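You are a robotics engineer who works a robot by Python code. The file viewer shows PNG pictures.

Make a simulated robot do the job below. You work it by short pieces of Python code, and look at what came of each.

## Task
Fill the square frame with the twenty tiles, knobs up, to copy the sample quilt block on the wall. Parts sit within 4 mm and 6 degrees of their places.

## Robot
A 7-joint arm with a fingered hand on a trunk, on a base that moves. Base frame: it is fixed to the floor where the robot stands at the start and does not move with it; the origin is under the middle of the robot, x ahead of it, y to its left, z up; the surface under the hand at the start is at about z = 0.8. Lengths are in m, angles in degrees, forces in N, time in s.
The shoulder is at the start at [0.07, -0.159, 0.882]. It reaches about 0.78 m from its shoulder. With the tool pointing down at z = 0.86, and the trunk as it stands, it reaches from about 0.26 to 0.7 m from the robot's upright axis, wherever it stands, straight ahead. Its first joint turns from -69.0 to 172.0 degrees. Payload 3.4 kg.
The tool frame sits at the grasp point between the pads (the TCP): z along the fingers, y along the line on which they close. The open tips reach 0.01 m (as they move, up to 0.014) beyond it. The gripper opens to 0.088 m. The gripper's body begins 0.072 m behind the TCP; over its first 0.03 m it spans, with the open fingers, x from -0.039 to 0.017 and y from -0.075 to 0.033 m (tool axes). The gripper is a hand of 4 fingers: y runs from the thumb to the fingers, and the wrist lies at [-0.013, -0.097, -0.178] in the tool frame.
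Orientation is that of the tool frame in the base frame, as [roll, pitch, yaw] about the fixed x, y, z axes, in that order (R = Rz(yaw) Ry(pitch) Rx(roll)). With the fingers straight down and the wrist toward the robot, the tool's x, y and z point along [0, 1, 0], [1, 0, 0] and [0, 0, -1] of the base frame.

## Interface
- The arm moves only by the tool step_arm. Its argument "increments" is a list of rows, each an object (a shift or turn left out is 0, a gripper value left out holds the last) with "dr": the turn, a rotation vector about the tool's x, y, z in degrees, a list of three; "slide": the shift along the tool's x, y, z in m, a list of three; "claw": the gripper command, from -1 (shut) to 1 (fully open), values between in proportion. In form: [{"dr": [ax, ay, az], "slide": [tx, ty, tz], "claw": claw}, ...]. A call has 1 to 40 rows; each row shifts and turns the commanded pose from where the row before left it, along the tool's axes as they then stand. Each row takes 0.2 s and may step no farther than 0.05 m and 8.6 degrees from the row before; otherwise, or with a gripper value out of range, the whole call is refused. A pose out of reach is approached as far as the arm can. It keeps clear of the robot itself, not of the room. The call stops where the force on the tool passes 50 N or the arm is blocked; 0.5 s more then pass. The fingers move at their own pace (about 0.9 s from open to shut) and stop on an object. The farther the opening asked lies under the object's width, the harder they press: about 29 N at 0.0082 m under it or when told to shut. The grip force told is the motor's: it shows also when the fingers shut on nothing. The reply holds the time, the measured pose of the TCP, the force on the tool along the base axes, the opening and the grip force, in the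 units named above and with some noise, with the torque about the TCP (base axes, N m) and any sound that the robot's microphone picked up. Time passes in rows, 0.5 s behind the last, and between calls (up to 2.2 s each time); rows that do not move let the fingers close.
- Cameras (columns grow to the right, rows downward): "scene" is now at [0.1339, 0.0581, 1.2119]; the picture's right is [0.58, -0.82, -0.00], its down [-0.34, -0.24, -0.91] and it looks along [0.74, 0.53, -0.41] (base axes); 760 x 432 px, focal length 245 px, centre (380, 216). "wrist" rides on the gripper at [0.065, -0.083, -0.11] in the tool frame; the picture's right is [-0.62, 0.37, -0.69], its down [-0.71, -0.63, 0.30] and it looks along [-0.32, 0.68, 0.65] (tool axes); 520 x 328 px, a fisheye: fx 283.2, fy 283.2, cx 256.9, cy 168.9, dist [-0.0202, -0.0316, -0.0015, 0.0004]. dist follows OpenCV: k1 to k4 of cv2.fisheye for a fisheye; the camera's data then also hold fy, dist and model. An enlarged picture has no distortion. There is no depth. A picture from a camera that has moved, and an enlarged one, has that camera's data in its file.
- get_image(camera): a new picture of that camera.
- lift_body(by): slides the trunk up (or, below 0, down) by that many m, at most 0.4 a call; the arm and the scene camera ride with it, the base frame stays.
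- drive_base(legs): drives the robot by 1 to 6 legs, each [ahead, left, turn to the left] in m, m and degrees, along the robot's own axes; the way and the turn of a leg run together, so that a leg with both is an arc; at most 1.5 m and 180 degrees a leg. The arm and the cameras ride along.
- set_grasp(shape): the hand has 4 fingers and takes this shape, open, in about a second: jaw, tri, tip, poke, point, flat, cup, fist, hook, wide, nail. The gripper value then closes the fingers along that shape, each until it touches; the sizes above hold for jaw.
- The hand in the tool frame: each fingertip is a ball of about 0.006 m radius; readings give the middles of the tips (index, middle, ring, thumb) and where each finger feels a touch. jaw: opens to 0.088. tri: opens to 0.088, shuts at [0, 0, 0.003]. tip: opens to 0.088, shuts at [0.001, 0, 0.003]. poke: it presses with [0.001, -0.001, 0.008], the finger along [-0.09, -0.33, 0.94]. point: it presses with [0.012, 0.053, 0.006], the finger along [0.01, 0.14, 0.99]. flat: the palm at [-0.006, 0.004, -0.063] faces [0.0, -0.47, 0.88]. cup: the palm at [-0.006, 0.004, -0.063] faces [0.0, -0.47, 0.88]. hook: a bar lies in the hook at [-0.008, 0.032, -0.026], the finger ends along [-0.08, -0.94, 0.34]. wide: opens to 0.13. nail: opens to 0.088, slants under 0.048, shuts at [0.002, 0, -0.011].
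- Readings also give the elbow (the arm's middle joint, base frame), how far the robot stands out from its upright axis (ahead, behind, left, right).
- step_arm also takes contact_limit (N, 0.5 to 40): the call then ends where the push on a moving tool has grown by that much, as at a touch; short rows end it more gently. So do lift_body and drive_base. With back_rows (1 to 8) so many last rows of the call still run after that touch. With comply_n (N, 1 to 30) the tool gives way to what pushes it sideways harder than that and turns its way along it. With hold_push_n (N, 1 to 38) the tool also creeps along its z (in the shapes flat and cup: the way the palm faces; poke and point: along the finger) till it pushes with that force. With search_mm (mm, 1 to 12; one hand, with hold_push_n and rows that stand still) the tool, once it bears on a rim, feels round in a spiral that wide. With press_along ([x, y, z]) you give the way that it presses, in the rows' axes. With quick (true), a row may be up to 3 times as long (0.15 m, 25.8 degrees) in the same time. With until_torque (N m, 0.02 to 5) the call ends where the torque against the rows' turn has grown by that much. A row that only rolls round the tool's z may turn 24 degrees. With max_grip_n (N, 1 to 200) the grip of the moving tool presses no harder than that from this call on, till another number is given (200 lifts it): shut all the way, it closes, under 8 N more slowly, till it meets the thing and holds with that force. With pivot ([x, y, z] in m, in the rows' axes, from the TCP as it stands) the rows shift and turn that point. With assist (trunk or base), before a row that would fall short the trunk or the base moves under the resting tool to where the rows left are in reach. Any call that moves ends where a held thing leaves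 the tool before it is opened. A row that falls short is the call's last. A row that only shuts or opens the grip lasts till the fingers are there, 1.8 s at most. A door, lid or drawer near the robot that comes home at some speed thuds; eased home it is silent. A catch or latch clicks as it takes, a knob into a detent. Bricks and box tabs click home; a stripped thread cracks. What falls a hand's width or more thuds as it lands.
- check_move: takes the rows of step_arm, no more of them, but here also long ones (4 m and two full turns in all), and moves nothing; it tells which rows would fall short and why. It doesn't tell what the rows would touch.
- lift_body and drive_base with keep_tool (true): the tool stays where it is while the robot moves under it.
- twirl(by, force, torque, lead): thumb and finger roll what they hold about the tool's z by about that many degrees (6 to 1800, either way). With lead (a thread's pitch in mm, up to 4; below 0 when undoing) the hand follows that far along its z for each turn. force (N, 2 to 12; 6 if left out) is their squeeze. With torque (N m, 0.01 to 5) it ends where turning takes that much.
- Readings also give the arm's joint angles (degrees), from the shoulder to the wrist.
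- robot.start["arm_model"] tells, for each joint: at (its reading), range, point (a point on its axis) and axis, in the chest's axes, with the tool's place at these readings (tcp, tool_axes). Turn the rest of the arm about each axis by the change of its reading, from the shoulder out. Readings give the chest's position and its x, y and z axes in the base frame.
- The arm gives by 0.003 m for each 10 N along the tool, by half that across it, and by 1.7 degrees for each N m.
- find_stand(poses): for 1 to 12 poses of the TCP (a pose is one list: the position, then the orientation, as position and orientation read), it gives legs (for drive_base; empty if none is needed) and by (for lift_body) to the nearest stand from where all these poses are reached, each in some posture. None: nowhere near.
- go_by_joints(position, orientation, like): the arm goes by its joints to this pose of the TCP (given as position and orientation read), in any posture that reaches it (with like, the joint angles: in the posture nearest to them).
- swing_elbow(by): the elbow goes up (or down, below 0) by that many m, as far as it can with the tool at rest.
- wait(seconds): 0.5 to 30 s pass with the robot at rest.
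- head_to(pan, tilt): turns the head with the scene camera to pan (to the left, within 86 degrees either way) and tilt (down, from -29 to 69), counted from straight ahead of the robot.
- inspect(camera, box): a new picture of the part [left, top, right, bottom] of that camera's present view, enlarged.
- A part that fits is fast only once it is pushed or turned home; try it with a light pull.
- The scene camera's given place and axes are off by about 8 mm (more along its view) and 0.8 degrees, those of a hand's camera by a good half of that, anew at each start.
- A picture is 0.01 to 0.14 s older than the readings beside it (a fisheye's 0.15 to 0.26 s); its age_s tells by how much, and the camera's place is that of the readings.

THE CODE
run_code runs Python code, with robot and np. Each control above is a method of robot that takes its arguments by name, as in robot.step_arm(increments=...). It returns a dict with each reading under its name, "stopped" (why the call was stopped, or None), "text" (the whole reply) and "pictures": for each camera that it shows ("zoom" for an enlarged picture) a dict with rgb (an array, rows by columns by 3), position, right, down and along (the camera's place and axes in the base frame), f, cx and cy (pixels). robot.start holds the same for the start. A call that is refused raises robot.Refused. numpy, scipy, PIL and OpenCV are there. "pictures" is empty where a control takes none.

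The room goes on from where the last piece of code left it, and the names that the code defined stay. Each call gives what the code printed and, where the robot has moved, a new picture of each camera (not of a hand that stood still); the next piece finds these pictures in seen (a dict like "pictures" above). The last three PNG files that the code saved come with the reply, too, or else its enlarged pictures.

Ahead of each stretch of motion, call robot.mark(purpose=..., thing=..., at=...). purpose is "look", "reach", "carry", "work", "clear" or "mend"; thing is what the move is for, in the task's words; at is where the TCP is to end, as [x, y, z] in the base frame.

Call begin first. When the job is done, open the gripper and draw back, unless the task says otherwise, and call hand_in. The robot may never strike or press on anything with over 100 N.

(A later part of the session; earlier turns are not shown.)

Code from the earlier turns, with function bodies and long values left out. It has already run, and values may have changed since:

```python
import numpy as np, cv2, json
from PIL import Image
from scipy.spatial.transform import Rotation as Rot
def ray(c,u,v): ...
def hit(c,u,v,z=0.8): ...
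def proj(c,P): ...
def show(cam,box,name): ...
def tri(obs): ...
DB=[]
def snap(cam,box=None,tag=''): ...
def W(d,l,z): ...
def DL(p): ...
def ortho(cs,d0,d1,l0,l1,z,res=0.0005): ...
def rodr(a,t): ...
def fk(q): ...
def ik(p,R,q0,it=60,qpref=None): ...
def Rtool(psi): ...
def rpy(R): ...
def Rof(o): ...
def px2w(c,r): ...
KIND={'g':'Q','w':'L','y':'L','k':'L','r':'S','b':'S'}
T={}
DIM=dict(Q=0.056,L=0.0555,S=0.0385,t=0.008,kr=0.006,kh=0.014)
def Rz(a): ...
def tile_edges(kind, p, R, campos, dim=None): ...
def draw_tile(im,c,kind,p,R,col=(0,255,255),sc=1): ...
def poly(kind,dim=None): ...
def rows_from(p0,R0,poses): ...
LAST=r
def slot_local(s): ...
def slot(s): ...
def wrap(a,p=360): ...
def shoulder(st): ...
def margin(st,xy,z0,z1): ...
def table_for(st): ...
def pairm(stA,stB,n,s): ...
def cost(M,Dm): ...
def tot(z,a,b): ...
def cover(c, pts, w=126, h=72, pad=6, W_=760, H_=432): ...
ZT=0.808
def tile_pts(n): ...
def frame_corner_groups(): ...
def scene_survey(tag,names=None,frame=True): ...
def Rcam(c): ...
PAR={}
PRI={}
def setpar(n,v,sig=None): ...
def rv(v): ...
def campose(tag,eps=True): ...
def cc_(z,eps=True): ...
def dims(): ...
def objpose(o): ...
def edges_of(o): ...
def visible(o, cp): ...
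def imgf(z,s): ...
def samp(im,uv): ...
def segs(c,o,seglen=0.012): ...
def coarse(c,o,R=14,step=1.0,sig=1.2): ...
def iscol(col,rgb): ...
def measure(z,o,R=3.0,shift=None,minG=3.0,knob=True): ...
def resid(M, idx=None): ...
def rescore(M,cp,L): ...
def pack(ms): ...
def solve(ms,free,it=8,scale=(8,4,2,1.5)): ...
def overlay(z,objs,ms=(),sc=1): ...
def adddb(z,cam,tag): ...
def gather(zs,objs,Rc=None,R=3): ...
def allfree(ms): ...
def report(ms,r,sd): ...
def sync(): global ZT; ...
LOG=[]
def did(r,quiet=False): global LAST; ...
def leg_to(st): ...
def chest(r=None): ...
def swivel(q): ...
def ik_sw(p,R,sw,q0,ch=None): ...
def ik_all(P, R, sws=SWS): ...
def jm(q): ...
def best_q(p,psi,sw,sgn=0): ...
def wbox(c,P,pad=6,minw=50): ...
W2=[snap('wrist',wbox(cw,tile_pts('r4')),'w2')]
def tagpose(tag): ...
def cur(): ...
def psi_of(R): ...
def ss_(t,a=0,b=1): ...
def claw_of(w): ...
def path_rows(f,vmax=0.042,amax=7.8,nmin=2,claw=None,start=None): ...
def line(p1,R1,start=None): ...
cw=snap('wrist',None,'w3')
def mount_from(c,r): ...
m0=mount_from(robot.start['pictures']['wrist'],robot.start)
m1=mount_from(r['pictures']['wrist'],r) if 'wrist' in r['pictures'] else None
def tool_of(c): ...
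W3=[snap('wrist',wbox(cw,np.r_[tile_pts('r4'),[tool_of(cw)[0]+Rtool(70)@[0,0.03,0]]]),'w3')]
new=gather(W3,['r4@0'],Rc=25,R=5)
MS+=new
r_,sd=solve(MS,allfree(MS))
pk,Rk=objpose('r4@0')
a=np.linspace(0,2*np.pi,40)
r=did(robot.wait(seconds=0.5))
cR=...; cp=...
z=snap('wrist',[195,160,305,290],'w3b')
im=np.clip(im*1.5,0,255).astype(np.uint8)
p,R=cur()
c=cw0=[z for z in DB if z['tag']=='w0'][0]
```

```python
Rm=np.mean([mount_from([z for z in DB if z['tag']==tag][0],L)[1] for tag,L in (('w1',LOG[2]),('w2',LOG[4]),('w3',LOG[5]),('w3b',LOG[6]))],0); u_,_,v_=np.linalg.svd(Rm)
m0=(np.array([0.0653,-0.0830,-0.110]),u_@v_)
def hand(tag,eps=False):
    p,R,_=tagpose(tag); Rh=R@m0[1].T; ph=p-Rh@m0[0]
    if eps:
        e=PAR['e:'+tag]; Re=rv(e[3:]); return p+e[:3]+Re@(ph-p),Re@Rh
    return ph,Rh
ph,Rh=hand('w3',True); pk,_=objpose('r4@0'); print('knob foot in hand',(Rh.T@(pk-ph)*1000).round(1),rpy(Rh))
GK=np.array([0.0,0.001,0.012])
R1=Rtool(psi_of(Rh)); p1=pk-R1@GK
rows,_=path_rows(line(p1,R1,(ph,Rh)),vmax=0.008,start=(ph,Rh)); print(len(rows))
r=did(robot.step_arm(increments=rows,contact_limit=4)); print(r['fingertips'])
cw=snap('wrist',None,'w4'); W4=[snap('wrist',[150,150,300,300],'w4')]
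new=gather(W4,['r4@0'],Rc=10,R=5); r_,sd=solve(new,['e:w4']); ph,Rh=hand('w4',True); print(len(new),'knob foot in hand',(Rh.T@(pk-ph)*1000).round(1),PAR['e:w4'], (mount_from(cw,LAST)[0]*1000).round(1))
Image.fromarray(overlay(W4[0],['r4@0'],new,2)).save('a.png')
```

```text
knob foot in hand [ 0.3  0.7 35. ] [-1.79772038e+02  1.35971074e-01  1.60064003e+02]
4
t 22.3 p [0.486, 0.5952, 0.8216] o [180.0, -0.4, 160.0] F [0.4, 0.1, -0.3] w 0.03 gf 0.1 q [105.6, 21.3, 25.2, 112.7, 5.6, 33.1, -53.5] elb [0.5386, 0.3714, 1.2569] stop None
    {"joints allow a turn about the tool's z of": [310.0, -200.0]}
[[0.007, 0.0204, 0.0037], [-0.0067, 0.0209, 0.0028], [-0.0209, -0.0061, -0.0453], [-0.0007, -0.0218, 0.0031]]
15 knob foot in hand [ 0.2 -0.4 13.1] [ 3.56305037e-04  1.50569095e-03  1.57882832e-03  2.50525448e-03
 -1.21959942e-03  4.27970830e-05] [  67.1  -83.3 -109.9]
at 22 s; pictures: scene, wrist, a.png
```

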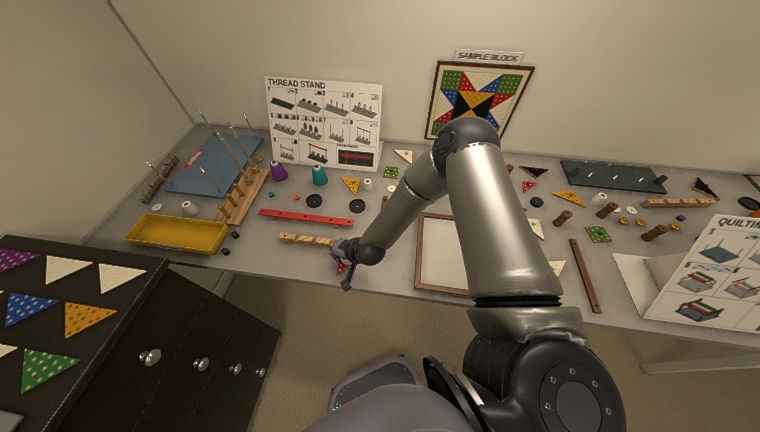

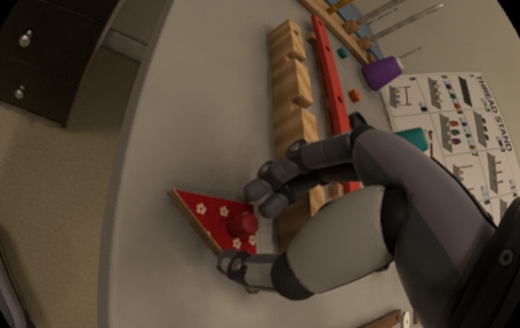

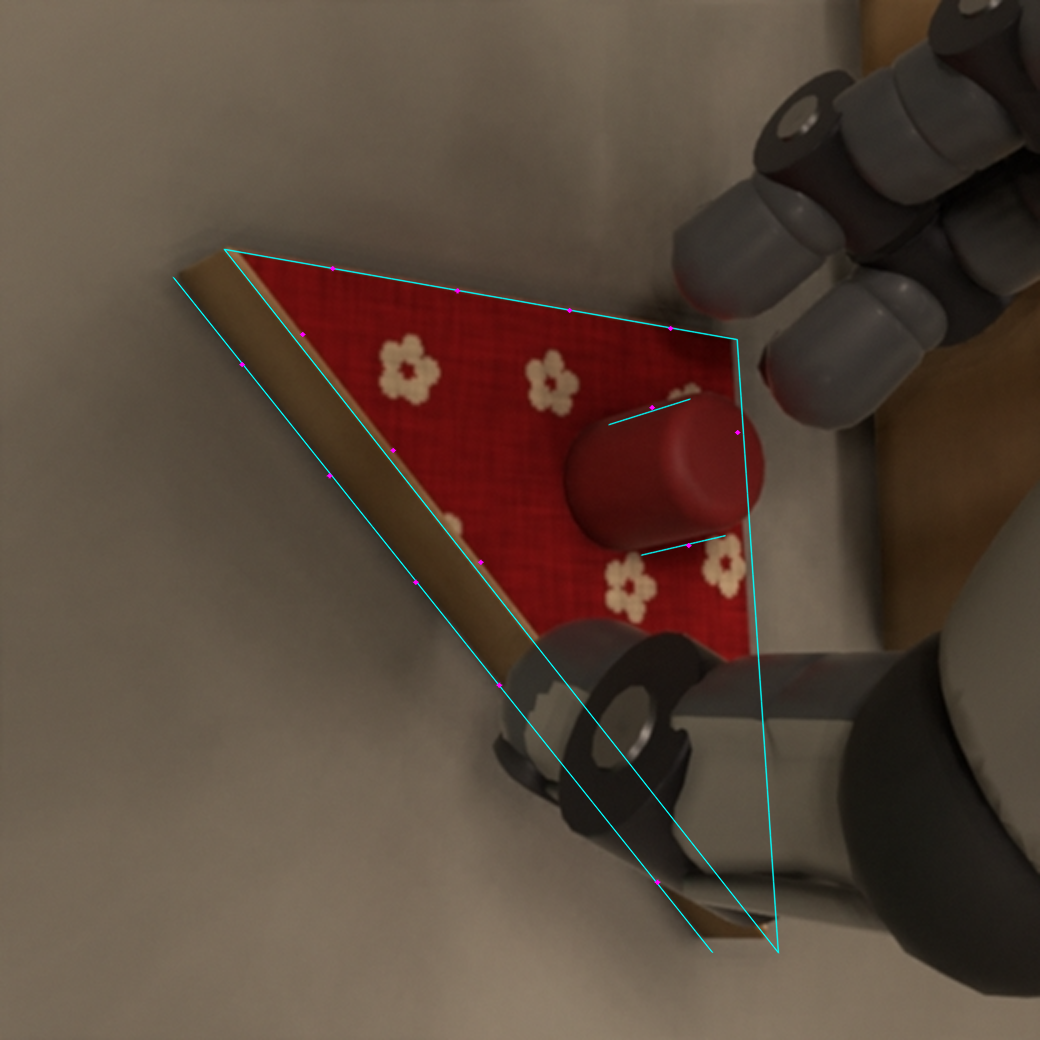

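```python
r=did(robot.step_arm(increments=[dict(claw=-1)],max_grip_n=10)); print(r['text'])
cw=snap('wrist',None,'w5'); W5=[snap('wrist',[150,150,300,300],'w5')]
Image.fromarray(overlay(W5[0],['r4@0'],[],2)).save('a.png')
```

```text
t 23.9 p [0.486, 0.5952, 0.8217] o [179.9, -0.4, 160.0] F [0.2, -0.4, 0.1] w 0.0042 gf 9.8 q [105.6, 21.3, 25.2, 112.7, 5.5, 33.1, -53.5] elb [0.537, 0.3716, 1.2555] stop None
    {'mean force': [0.02, -0.11, 0.27], 'touch': [[0.0058, 0.0061, 0.0042], [-0.0034, 0.0037, 0.0045], None, [0.0013, -0.0048, 0.0022]], "joints allow a turn about the tool's z of": [310.0, -200.0]}
t: 23.9
position: [0.486, 0.5952, 0.8217]
orientation: [179.9, -0.4, 160.0]
force: [0.2, -0.4, 0.1]
mean force: [0.02, -0.11, 0.27]
moment: [0.01, 0.01, 0.0]
width: 0.0042
gripper_force: 9.8
shape: tri
fingertips: [[0.0068, 0.0086, 0.0043], [-0.0081, 0.0069, 0.0028], [-0.0217, -0.0065, -0.0491], [-0.0002, -0.0091, 0.0024]]
touch: [[0.0058, 0.0061, 0.0042], [-0.0034, 0.0037, 0.0045], -, [0.0013, -0.0048, 0.0022]]
joint angles: [105.6, 21.3, 25.2, 112.7, 5.5, 33.1, -53.5]
elbow: [0.537, 0.3716, 1.2555]
joints allow a turn about the tool's z of: [310.0, -200.0]
trunk travel left (down, up): [-0.832, 0.008]
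robot x, y, heading: [0.1238, 0.3329, 42.6]
stands out: [0.488, 0.24, 0.256, 0.319]
chest position: [0.1244, 0.3309, 1.2084]
chest axes: [[0.7361, 0.6768, -0.0007], [-0.6768, 0.7361, 0.001], [0.0012, -0.0002, 1.0]]
head pan, tilt: [-22.1, 55.0]
at 24 s; pictures: scene, wrist, a.png
```

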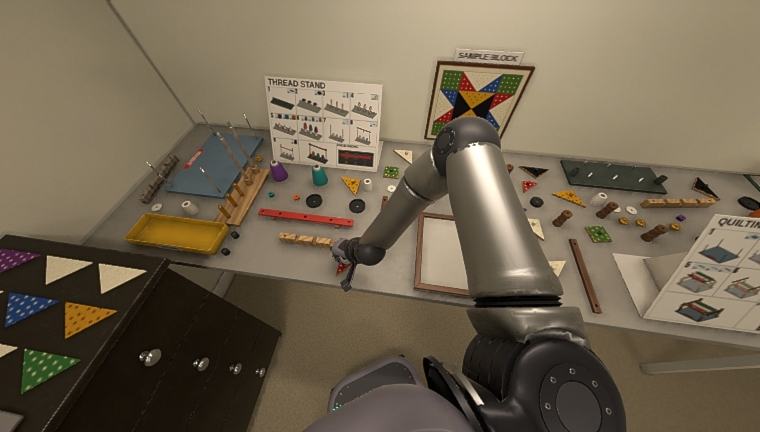

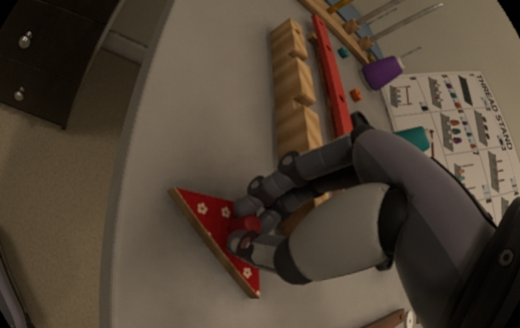

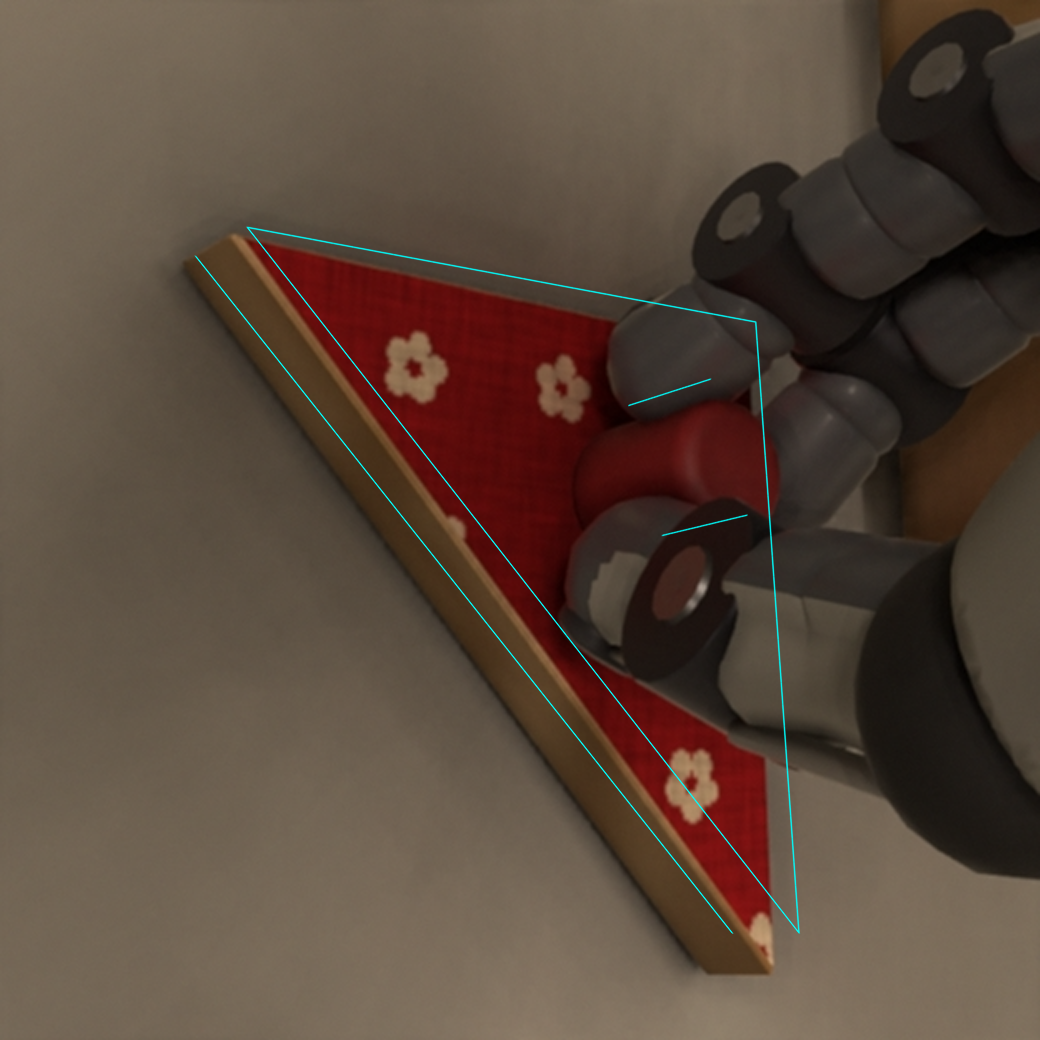

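```python
RAWC={k:cw[k] for k in ('f','fy','cx','cy','dist','model')}; RAWC.update(position=np.zeros(3),right=[1,0,0],down=[0,1,0],along=[0,0,1])
def to_raw(z,uv):
    uv=np.atleast_2d(uv)
    if z.get('model')=='fisheye': return uv
    return proj(RAWC,np.c_[(uv[:,0]-z['cx'])/z['f'],(uv[:,1]-z['cy'])/z['f'],np.ones(len(uv))])
o1=to_raw(W5[0],np.array([(1040,0),(940,5),(880,80),(872,120),(800,165),(745,160),(690,230),(685,275),(610,320),(600,370),(625,425),(570,460),(570,530),(555,600),(565,650),(720,745),(890,805),(960,875),(1040,885)])/2)
HM=np.zeros((328*4,520*4),np.uint8); cv2.fillPoly(HM,[np.round(np.r_[o1,[(385,272),(440,328),(520,328),(520,212),(440,158),(365,120),(340,128)]]*4).astype(np.int32)],1); HM=cv2.dilate(HM,np.ones((9,9)))
GRIPTAGS={'w5'}
setpar('ins',[0.0004,0.0002,0.0],[0.0003,0.0003,0.0002])
_edges_of=edges_of
def inset(P,g):
    ri=abs(np.cross(P[1]-P[0],-P[0]))/np.linalg.norm(P[1]-P[0]); return P*(1-g/ri)
def edges_of(o):
    E=_edges_of(o)
    if o!='frame':
        p,R=objpose(o); P=inset(poly(KIND[o[0]],dims()),PAR['ins'][1 if o[0]=='w' else 0]); V=np.c_[P,np.zeros(len(P))]@R.T+p; n=len(V)
        for i in range(n): E['f%d'%i]=(V[i],V[(i+1)%n],0)
    return E
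_visible=visible
def visible(o,cp):
    out=_visible(o,cp)
    if o=='frame': return out
    close=np.linalg.norm(objpose(o)[0]-cp)<0.33
    return [e for e in out if e[0][0]!=('t' if close else 'f')]
def brown(x): return x[0]>1.6*x[2] and 1.12*x[1]<x[0]<2.1*x[1]
def measure2(z,o,Rmm=0.6,seglen=0.007,knob=True,minG=1.5,skip=None):
    c=cc_(z); im=imgf(z,0.8); out=[]; cz=dict(z); cz.update(right=[1,0,0],down=[0,1,0],along=[0,0,1])
    cen=None if o=='frame' else proj(c,objpose(o)[0])[0]; grip=z['tag'] in GRIPTAGS
    for k,s,uv,n,P in segs(c,o,seglen):
        if k[0]=='k' and (grip or not knob): continue
        if skip is not None and skip(o,k,P,c): continue
        if grip:
            q=np.clip(to_raw(z,uv)*4,0,[2079,1311]).astype(int)
            if HM[q[:,1],q[:,0]].any(): continue
        v=P-c['position']; e=np.cross(v,[0.3,0.2,1]); e/=np.linalg.norm(e); e2=np.cross(v,e); e2/=np.linalg.norm(e2); u0=proj(c,P)[0]
        pxm=np.hypot((proj(c,P+e*1e-3)[0]-u0)@n,(proj(c,P+e2*1e-3)[0]-u0)@n)
        if k[0] in 'ftb' and (cen-uv.mean(0))@n<0 and k[0]!='b': n=-n
        if k[0]=='b':
            if (proj(c,P+objpose(o)[1][:,2]*0.003)[0]-u0)@n<0: n=-n
        R=max(2.5,Rmm*pxm); dp=max(2.5,0.45*pxm); offs=np.arange(-R-dp-1,R+dp+1.01,0.25); di=int(dp*4)
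        S=samp(im,uv[None]+offs[:,None,None]*n); pr=S.mean(1); md=np.median(S,1); G=np.gradient(pr,0.25,axis=0); gr=np.linalg.norm(G,axis=1); best=None
        for i in range(di+1,len(offs)-di-1):
            if not(gr[i]>=gr[i-1] and gr[i]>gr[i+1] and gr[i]>minG): continue
            a_,b_=md[i+di],md[i-di]
            if k[0] in 'ft' and not(iscol(o[0],a_) and (not iscol(o[0],b_) or a_.sum()>1.12*b_.sum())): continue
            if k[0]=='b' and not(brown(a_) and (not brown(b_) or b_.sum()>1.3*a_.sum() or b_.sum()<0.6*a_.sum())): continue
            if k[0] in 'io' and not((brown(a_) and b_.sum()>1.15*a_.sum()) or (brown(b_) and a_.sum()>1.15*b_.sum())): continue
            sc=gr[i]*np.exp(-0.5*(offs[i]/R)**2)
            if best is None or sc>best[0]: best=(sc,i)
        if best is None: continue
        i=best[1]; d=0.5*(gr[i-1]-gr[i+1])/(gr[i-1]-2*gr[i]+gr[i+1]-1e-9); q=uv.mean(0)+n*(offs[i]+0.25*d)
        out.append(dict(z=z['id'],tag=z['tag'],o=o,e=k,s=s,uv=q,ray=ray(cz,*q),sig=np.hypot(0.4/pxm*1e-3,0.00006)*(2 if k[0]=='k' else 1)))
    return out
# close views of r4 on the table: refit with the fabric inset
MS=[m for m in MS if m['tag'] not in('w2','w3')]
for it in range(2):
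    new=sum([measure2(z,'r4@0',1.0 if it==0 else 0.5) for z in W2+W3+W4],[])
    r_,sd=solve(MS+new,allfree(MS+new)+['ins'])
MS+=new; report(MS,r_,sd); print(PAR['ins']*1000,sd['ins']*1000); sync()
pk=objpose('r4@0')[0]
for t in ('w3','w4'): ph,Rh=hand(t,True); print('knob foot in hand',(Rh.T@(pk-ph)*1000).round(1))
def fit_free(zs,o,init,sig=(.003,.003,5,.002,4,4),Rs=(2.5,1.2,0.5)):
    setpar('o:'+o,init,sig)
    for R in Rs:
        ms=sum([measure2(z,o,R) for z in zs],[]); r,sd=solve(ms,['o:'+o],scale=(R*8,R*4,3,2))
    return ms,r,sd['o:'+o]
PAR['e:w5']=PAR['e:w4'].copy()
ms,r_,sd=fit_free(W5,'r4@w5',np.r_[T['r4'],ZT,0,0]); print(len(ms),np.median(abs(r_))*1000,PAR['o:r4@w5']-np.r_[T['r4'],ZT,0,0],sd)
Image.fromarray(overlay(W5[0],['r4@w5'],ms,2)).save('a.png'); Image.fromarray(overlay(W4[0],['r4@0'],MS,2)).save('b.png')
```

```text
n 3117 med mm 0.078
cam:scene [0.34 1.15 4.56] [0.07 0.43 0.83] +- [0.59 1.15 1.36] [0.04 0.06 0.06]
cam:wrist [-3.13  0.96  6.83] [-0.01 -0.19  0.37] +- [1.24 0.99 1.28] [0.09 0.1  0.09]
dim [55.76 55.53 38.86  8.54  5.88 14.  ] +- [0.08 0.07 0.06 0.03 0.03 0.01]
ztab [800.61] +- [1.82]
frame [6.308800e+02 2.772400e+02 1.111602e+04 1.142000e+02 1.306700e+02
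 8.227700e+02 8.142800e+02 2.470000e+00 8.110000e+02] +- [ 0.76  0.68 66.3   0.13  0.18  1.81  1.8   0.65  1.  ]
   s1 551 0.12 [0.11 0.35 0.12] [-0.03 -0.03  0.02]
   s2 747 0.07 [ 0.13  0.21 -0.01] [0.01 0.   0.01]
   s3 771 0.06 [ 0.03 -0.16  0.13] [ 0.07  0.05 -0.  ]
   s4 299 0.08 [-0.06 -0.04  0.03] [-0.05  0.02 -0.05]
   s5 109 0.06 [ 0.13 -0.38 -0.23] [-0.04  0.03 -0.  ]
   w0 496 0.11 [-0.43 -0.43  1.55] [ 0.   -0.06 -0.01]
   w1 51 0.12 [-0.29 -1.44  1.29] [-0.24 -0.02 -0.04]
   w2 37 0.02 [-0.42  0.33 -3.  ] [-0.04  0.2  -0.01]
   w3 31 0.03 [-0.29  1.07 -1.97] [0.08 0.1  0.01]
   w4 25 0.05 [0.07 0.58 1.94] [ 0.11 -0.13  0.05]
[0.70254811 0.2        0.        ] [0.02816748 0.3        0.2       ]
knob foot in hand [ 0.4 -1.  34.6]
knob foot in hand [ 0.  -1.2 14.8]
26 0.014066500809033211 [-1.62029525e-03 -2.09199119e-03 -2.30302530e+00  3.57993300e-03
 -1.20375377e+00  6.16929976e-01] [2.42453051e-04 2.34633540e-04 5.34939276e-01 5.41289376e-04
 5.95628236e-01 6.96045765e-01]
at 24 s; pictures: a.png, b.png
```

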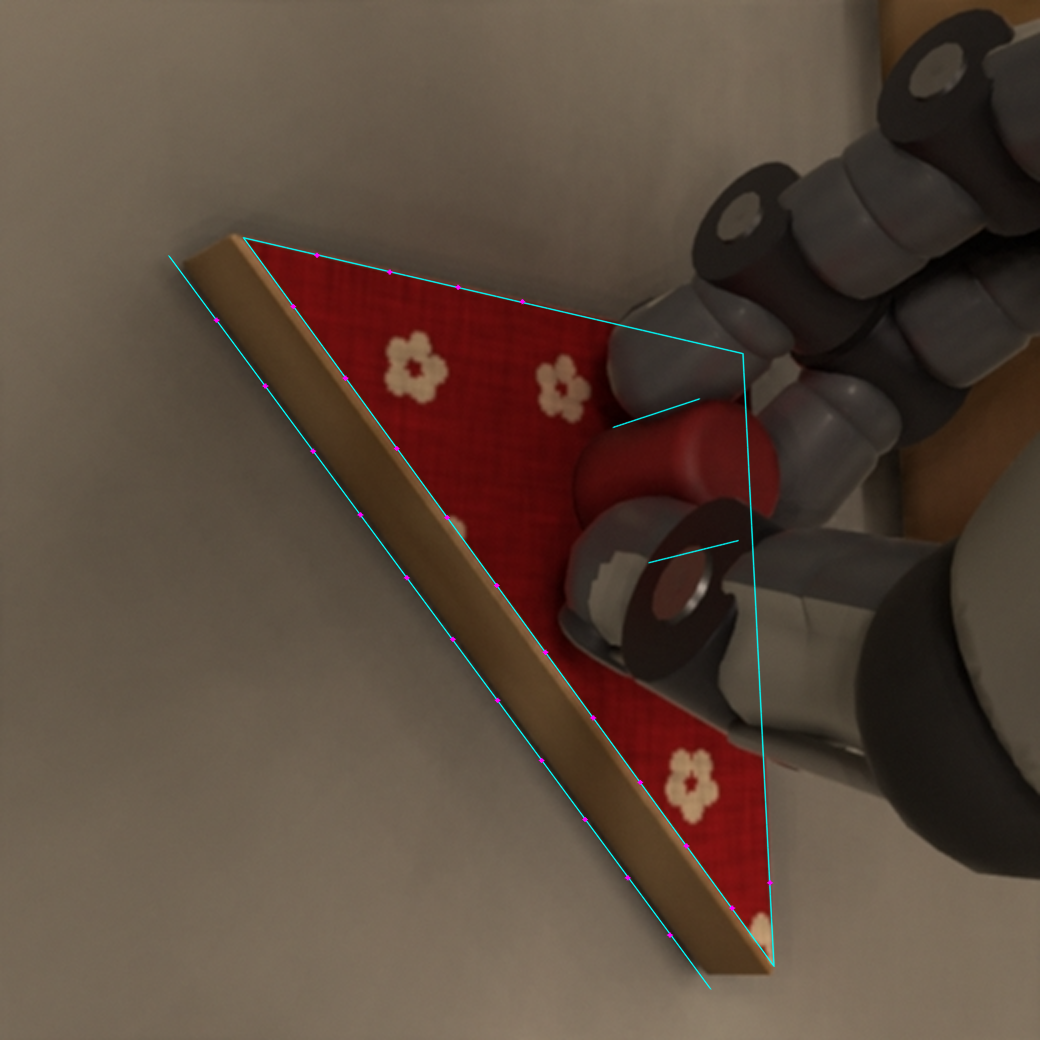

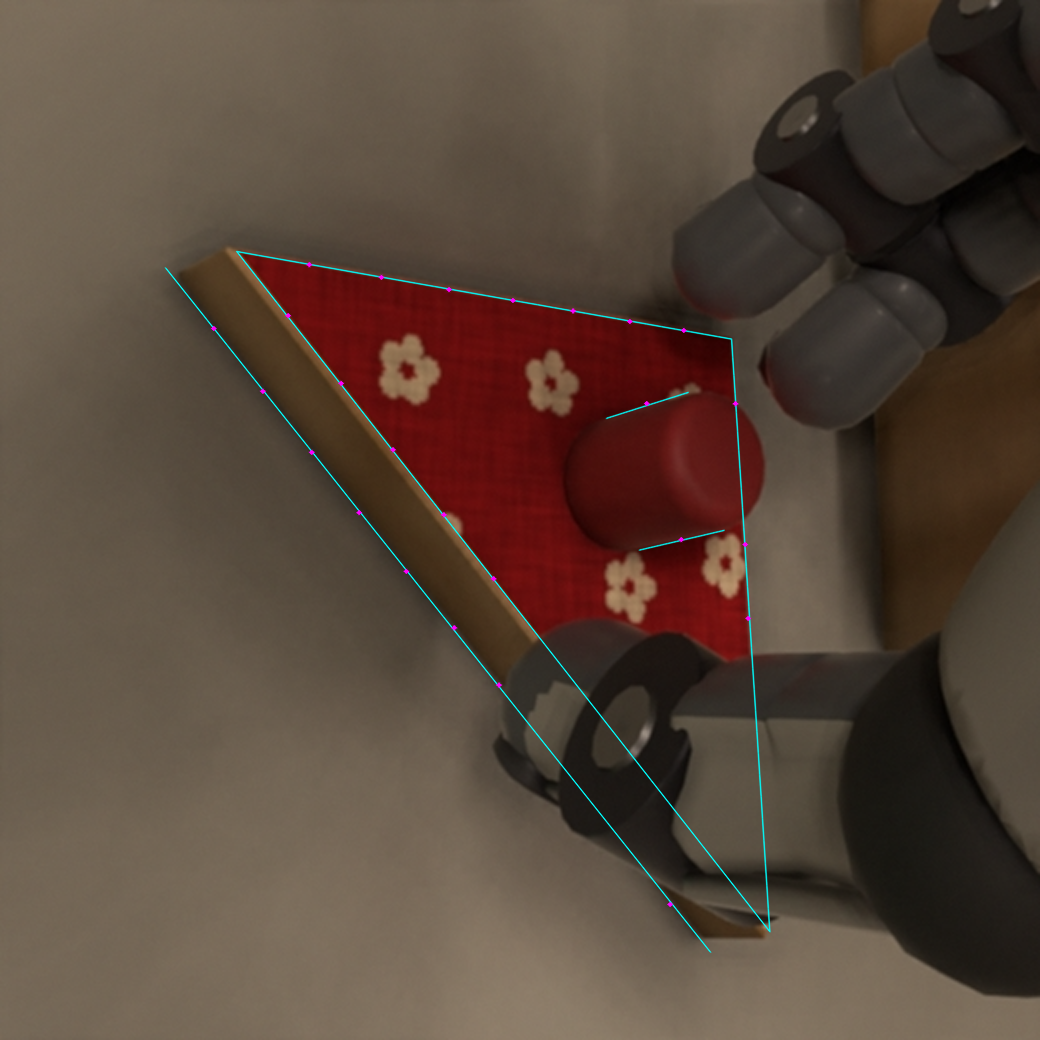

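```python
MS=[m for m in MS if m['tag'] not in('w3','w4')]
for t in ('w1','w2'): PRI['e:'+t]=(np.zeros(6),np.array([.003]*3+[np.radians(.4)]*3))
W3b=[z for z in DB if z['tag']=='w3b' and z.get('model')!='fisheye']; PAR['e:w3b']=PAR['e:w3'].copy() if tagpose('w3b') else 0
for it in range(2):
    new=sum([measure2(z,'r4@0',1.5 if it==0 else 0.5) for z in W3b],[]); r_,sd=solve(MS+new,allfree(MS+new)+['ins'])
MS+=new; report(MS,r_,sd); print(PAR['ins']*1000); sync()
PAR['e:w5'][:]=0
ms,r_,sd=fit_free(W5,'r4@w5',np.r_[T['r4'],ZT,0,0]); print(len(ms),np.median(abs(r_))*1000,(PAR['o:r4@w5']-np.r_[T['r4'],ZT,0,0])*[1e3,1e3,1,1e3,1,1],sd)
def inhand(o,tag):
    ph,Rh=hand(tag,True); p,R=objpose(o); return Rh.T@(p-ph),Rh.T@R
gp,gR=inhand('r4@w5','w5'); print(gp*1000,rpy(gR))
def arc(p0,psi0,p1,psi1,ztop,via=None,up=0.3,down=0.65,a=0.1,b=0.92,R0=None,R1=None):
    p0=np.array(p0,float); p1=np.array(p1,float)
    t0=np.zeros(3) if R0 is None else Rot.from_matrix(Rtool(psi0).T@R0).as_rotvec(); t1=np.zeros(3) if R1 is None else Rot.from_matrix(Rtool(psi1).T@R1).as_rotvec()
    def f(t):
        s=ss_(t,a,b)
        xy=p0[:2]+(p1[:2]-p0[:2])*s if via is None else (1-s)**2*p0[:2]+2*s*(1-s)*np.array(via[:2])+s*s*p1[:2]
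        z=p0[2]+(ztop-p0[2])*ss_(t,0,up)+(p1[2]-ztop)*ss_(t,down,1)
        return np.r_[xy,z],Rtool(psi0+(psi1-psi0)*s)@rv(t0+(t1-t0)*s)
    return f
def check(rows):
    r=robot.check_move(increments=rows); return r['text'].split('\nfingertips')[0]
sl=slot('rR'); ph,Rh=hand('w5'); psi0=psi_of(Rh); psi1=psi0+wrap(sl[2]-PAR['o:r4@w5'][2]); print(sl,psi0,psi1)
ZF=PAR['frame'][6]; ptile=np.r_[sl[:2],ZF+DIM['t']+0.016]; p1=ptile-Rtool(psi1)@gp
rows,poses=path_rows(arc(ph,psi0,p1,psi1,0.87,R0=Rh,via=W(0.66,0.33,0)),start=(ph,Rh)); print(len(rows),p1,check(rows))
```

```text
n 3084 med mm 0.078
cam:scene [0.45 1.57 4.73] [0.07 0.41 0.81] +- [0.65 1.24 1.47] [0.04 0.06 0.06]
cam:wrist [-3.69  1.16  7.12] [ 0.09 -0.23  0.42] +- [1.29 1.07 1.51] [0.11 0.11 0.11]
dim [55.72 55.5  38.82  8.53  5.87 14.  ] +- [0.08 0.08 0.06 0.03 0.03 0.01]
ztab [800.55] +- [1.96]
frame [6.303300e+02 2.773000e+02 1.114765e+04 1.141400e+02 1.305900e+02
 8.226600e+02 8.141800e+02 2.420000e+00 8.110000e+02] +- [ 0.81  0.74 69.93  0.14  0.19  1.94  1.94  0.66  1.  ]
   s1 551 0.12 [0.13 0.35 0.21] [-0.02 -0.03  0.02]
   s2 747 0.07 [ 0.21  0.2  -0.04] [0.02 0.   0.01]
   s3 771 0.06 [-0.   -0.08  0.05] [0.07 0.04 0.01]
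   s4 299 0.08 [-0.18 -0.12  0.06] [-0.05  0.03 -0.05]
   s5 109 0.06 [ 0.06 -0.39 -0.23] [-0.05  0.04 -0.01]
   w0 496 0.11 [-0.6  -0.5   1.82] [-0.08 -0.01 -0.02]
   w1 51 0.09 [ 0.22 -1.44  2.75] [-0.34  0.09 -0.09]
   w2 37 0.01 [-0.62 -0.08 -2.58] [-0.02  0.19 -0.03]
   w3b 23 0.03 [-0.29  0.82 -2.04] [0.06 0.09 0.02]
[0.68273168 0.2        0.        ]
26 0.01224931600082163 [-1.70562919 -2.74373623 -2.06791289  0.96863856 -1.10892511  1.18676014] [2.40152529e-04 2.32472672e-04 5.17789540e-01 5.39048058e-04
 5.79687587e-01 6.76857733e-01]
[ 1.23155333 -3.89281232 11.69823257] [-179.90778752   -1.57522235  101.61992851]
[ 0.68418948  0.21270794 56.14765496] 69.98687375968157 67.76399711339025
20 [0.68680257 0.21584521 0.85040957] every row is in reach
at 24 s; pictures: scene, wrist
```

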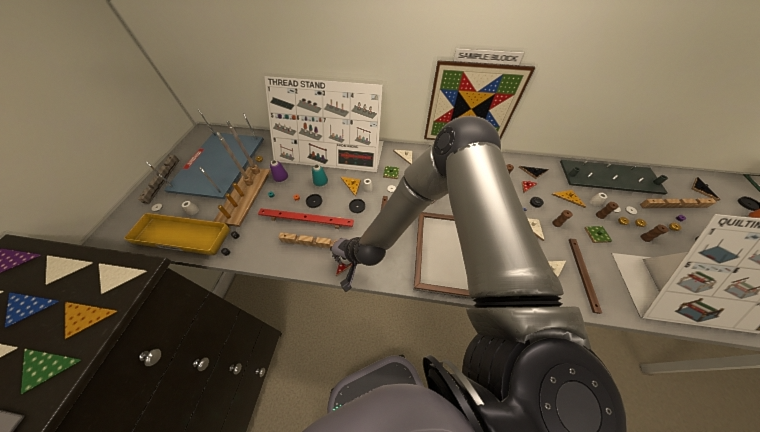

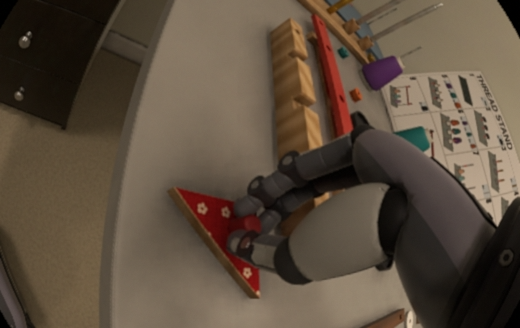

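```python
setpar('ins',[0.00035,0.0002,0.0],[0.00005,0.0002,0.001])
def edges_of(o):
    E=_edges_of(o)
    if o!='frame':
        p,R=objpose(o); P0=poly(KIND[o[0]],dims()); P=inset(P0,PAR['ins'][1 if o[0]=='w' else 0]); V=np.c_[P,np.zeros(len(P))]@R.T+p; n=len(V)
        B=np.c_[P0,np.zeros(n)-PAR['dim'][3]-PAR['ins'][2]]@R.T+p
        for i in range(n): E['f%d'%i]=(V[i],V[(i+1)%n],0); E['bc%d'%i]=(B[i],B[(i+1)%n],0)
    return E
def visible(o,cp):
    out=_visible(o,cp)
    if o=='frame': return out
    close=np.linalg.norm(objpose(o)[0]-cp)<0.33
    if close: return [e for e in out if e[0][0] in 'fk' or e[0][:2]=='bc']
    return [e for e in out if e[0][0]!='f' and e[0][:2]!='bc']
for m in MS:
    if m['tag'] in('w2','w3b') and m['e'][0]=='b' and m['e'][1]!='c': m['e']='bc'+m['e'][1:]
r_,sd=solve(MS,allfree(MS)+['ins']); report(MS,r_,sd); print(PAR['ins']*1000); sync()
ms,r_,sd=fit_free(W5,'r4@w5',np.r_[T['r4'],ZT,0,0]); gp,gR=inhand('r4@w5','w5'); print(gp*1000,rpy(gR))
STILL=[dict(),dict()]
sl=slot('rR'); ph,Rh=hand('w5'); psi0=psi_of(Rh); psi1=psi0+wrap(sl[2]-PAR['o:r4@w5'][2])
ZF=PAR['frame'][6]; ptile=np.r_[sl[:2],ZF+DIM['t']+0.016]; p1=ptile-Rtool(psi1)@gp
rows,poses=path_rows(arc(ph,psi0,p1,psi1,0.87,R0=Rh,via=W(0.66,0.33,0)),start=(ph,Rh))
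robot.mark(purpose='carry',thing='the red tile to its place on the right of the frame',at=[float(p1[0]),float(p1[1]),float(p1[2]-0.016)])
r=did(robot.step_arm(increments=rows+STILL)); print(p1,psi1)
```

```text
n 3084 med mm 0.078
cam:scene [-0.29  0.3   3.42] [0.07 0.43 0.83] +- [0.65 1.24 1.47] [0.04 0.06 0.06]
cam:wrist [-2.37 -0.4   4.78] [ 0.05 -0.21  0.42] +- [1.3  1.09 1.52] [0.11 0.11 0.11]
dim [55.79 55.57 38.85  8.53  5.89 14.  ] +- [0.08 0.08 0.07 0.03 0.03 0.01]
ztab [801.64] +- [1.95]
frame [6.307900e+02 2.780300e+02 1.111443e+04 1.142500e+02 1.307400e+02
 8.238100e+02 8.153400e+02 2.440000e+00 8.110000e+02] +- [ 0.81  0.75 69.91  0.14  0.19  1.94  1.93  0.66  1.  ]
   s1 551 0.12 [0.08 0.23 0.08] [-0.04 -0.02  0.02]
   s2 747 0.07 [ 0.11  0.24 -0.06] [0.01 0.   0.01]
   s3 771 0.06 [ 0.15 -0.1   0.12] [0.07 0.04 0.  ]
   s4 299 0.08 [-0.11  0.    0.06] [-0.04  0.03 -0.05]
   s5 109 0.06 [ 0.04 -0.28 -0.17] [-0.04  0.03 -0.  ]
   w0 496 0.11 [-0.32 -0.92  0.59] [-0.07 -0.01 -0.02]
   w1 51 0.09 [ 1.45 -1.    1.44] [-0.29  0.09 -0.09]
   w2 37 0.01 [-1.3  -0.26 -0.45] [ 0.02  0.13 -0.03]
   w3b 23 0.02 [-0.81  0.69 -0.78] [0.05 0.09 0.02]
[0.34977353 0.2        1.08707153]
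[ 0.4937552  -2.01170577 11.67916813] [179.55679743  -0.52940655 101.9691628 ]
t 28.8 p [0.686, 0.215, 0.853] o [179.8, 0.2, 158.2] F [0.3, -0.3, 0.0] w 0.005 gf 9.7 q [158.6, 69.0, -42.9, 91.6, 30.4, -28.3, -126.1] elb [0.5013, 0.0963, 1.2751] stop None
    {'mean force': [0.11, 0.03, -0.14], 'touch': [[0.005, 0.007, 0.0023], [-0.0055, 0.004, 0.0033], None, [-0.0006, -0.0046, 0.0017]], "joints allow a turn about the tool's z of": [20.0, -130.0]}
[0.68587552 0.21502973 0.85154749] 68.07979814019788
at 29 s; pictures: scene, wrist
```

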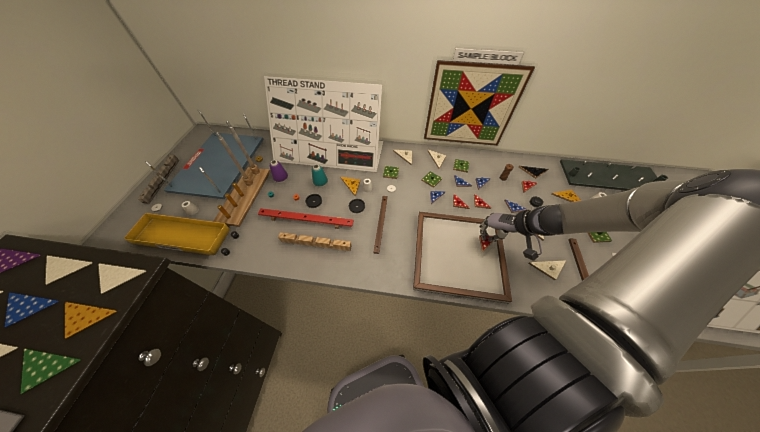

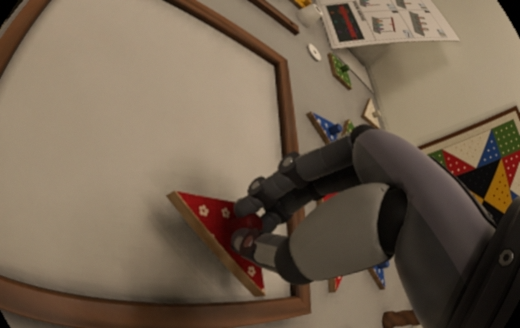

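```python
def wrist_cover(tag,groups,w=140,maxn=7):
    c=[z for z in DB if z['tag']==tag][0]; c=cc_(c)
    G=[]
    for P in groups:
        P=np.atleast_2d(P); v=P-c['position']; v/=np.linalg.norm(v,axis=1)[:,None]
        if (v@c['along']).min()<0.5: continue
        uv=proj(c,P); q=np.clip(uv*4,0,[2079,1311]).astype(int)
        if HM[q[:,1],q[:,0]].mean()>0.6: continue
        G.append(P)
    return [snap('wrist',b,tag) for b in cover(c,G,w,w,6,520,328)[:maxn]] if G else []
def frame_groups():
    f=PAR['frame']; out=[]
    for k in range(4):
        for s in np.linspace(-0.1,0.1,7):
            out.append(np.r_[f[:2],0]+np.array([[f[3],s-0.012,f[6]],[f[3],s+0.012,f[6]],[f[3],s,f[5]]])@Rz(f[2]+90*k).T)
    return out
cw=snap('wrist',None,'w6'); GRIPTAGS.add('w6')
W6t=[snap('wrist',[150,160,300,310],'w6')]
W6=wrist_cover('w6',frame_groups()); print(len(W6))
cs=snap('scene',None,'s6'); S6=[snap('scene',b,'s6') for b in ([405,200,531,272],[405,240,531,312],[440,145,566,217])]
for R in (3,1,0.5):
    fm=sum([measure2(z,'frame',R,seglen=0.01) for z in W6+W6t],[]); r_,sd=solve(fm,['e:w6'],scale=(R*8,R*4,3,2))
print(len(fm),np.median(abs(r_))*1000,PAR['e:w6'][:3]*1000,np.degrees(PAR['e:w6'][3:]))
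for e in sorted({m['e'] for m in fm}): i=[j for j,m in enumerate(fm) if m['e']==e]; print(e,len(i),np.round(np.median(r_[i])*1000,2),np.round(np.std(r_[i])*1000,2))
def pose6(p,R):
    up=R[:,2]; w=np.cross([0,0,1],up); w=w/max(np.linalg.norm(w),1e-9)*np.arccos(np.clip(up[2],-1,1)); R2=rv(-w)@R
    return np.r_[p[:2],np.degrees(np.arctan2(R2[1,0],R2[0,0])),p[2],np.degrees(w[:2])]
ph,Rh=hand('w6',True)
ms,r_,sd=fit_free(W6t,'r4@w6',pose6(ph+Rh@gp,Rh@gR)); print(len(ms),np.median(abs(r_))*1000,(PAR['o:r4@w6']-np.r_[sl,ZF+DIM['t'],0,0])*[1e3,1e3,1,1e3,1,1],sd); print(inhand('r4@w6','w6')[0]*1000)
def sheet(ims,n=3):
    ims=list(ims)
    while len(ims)%n: ims.append(ims[0]*0)
    return np.vstack([np.hstack(ims[i:i+n]) for i in range(0,len(ims),n)])
Image.fromarray(sheet([overlay(z,['frame','r4@w6'],fm+ms) for z in W6t+W6])).save('a.png')
Image.fromarray(overlay(S6[0],['frame','r4@w6'],[],2)).save('b.png')
```

```text
5
77 0.07563376061602012 [-2.30196422  0.50566743  0.71945242] [ 0.02230644 -0.04376415  0.06775255]
ib0 5 0.03 0.01
ib1 16 0.03 0.09
ib2 10 -0.03 0.06
ot0 5 0.13 0.01
ot1 16 -0.04 0.06
ot2 9 0.08 0.05
ot3 16 -0.0 0.18
25 0.010549733689607654 [ 0.04431824  1.4774927   3.6110669  17.35167292 -3.65424868  0.70706069] [2.75267248e-04 2.24494523e-04 4.94393754e-01 5.63305104e-04
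 5.35693690e-01 6.32049291e-01]
[-0.59165532 -0.39158172 12.86295526]
at 29 s; pictures: a.png, b.png
```

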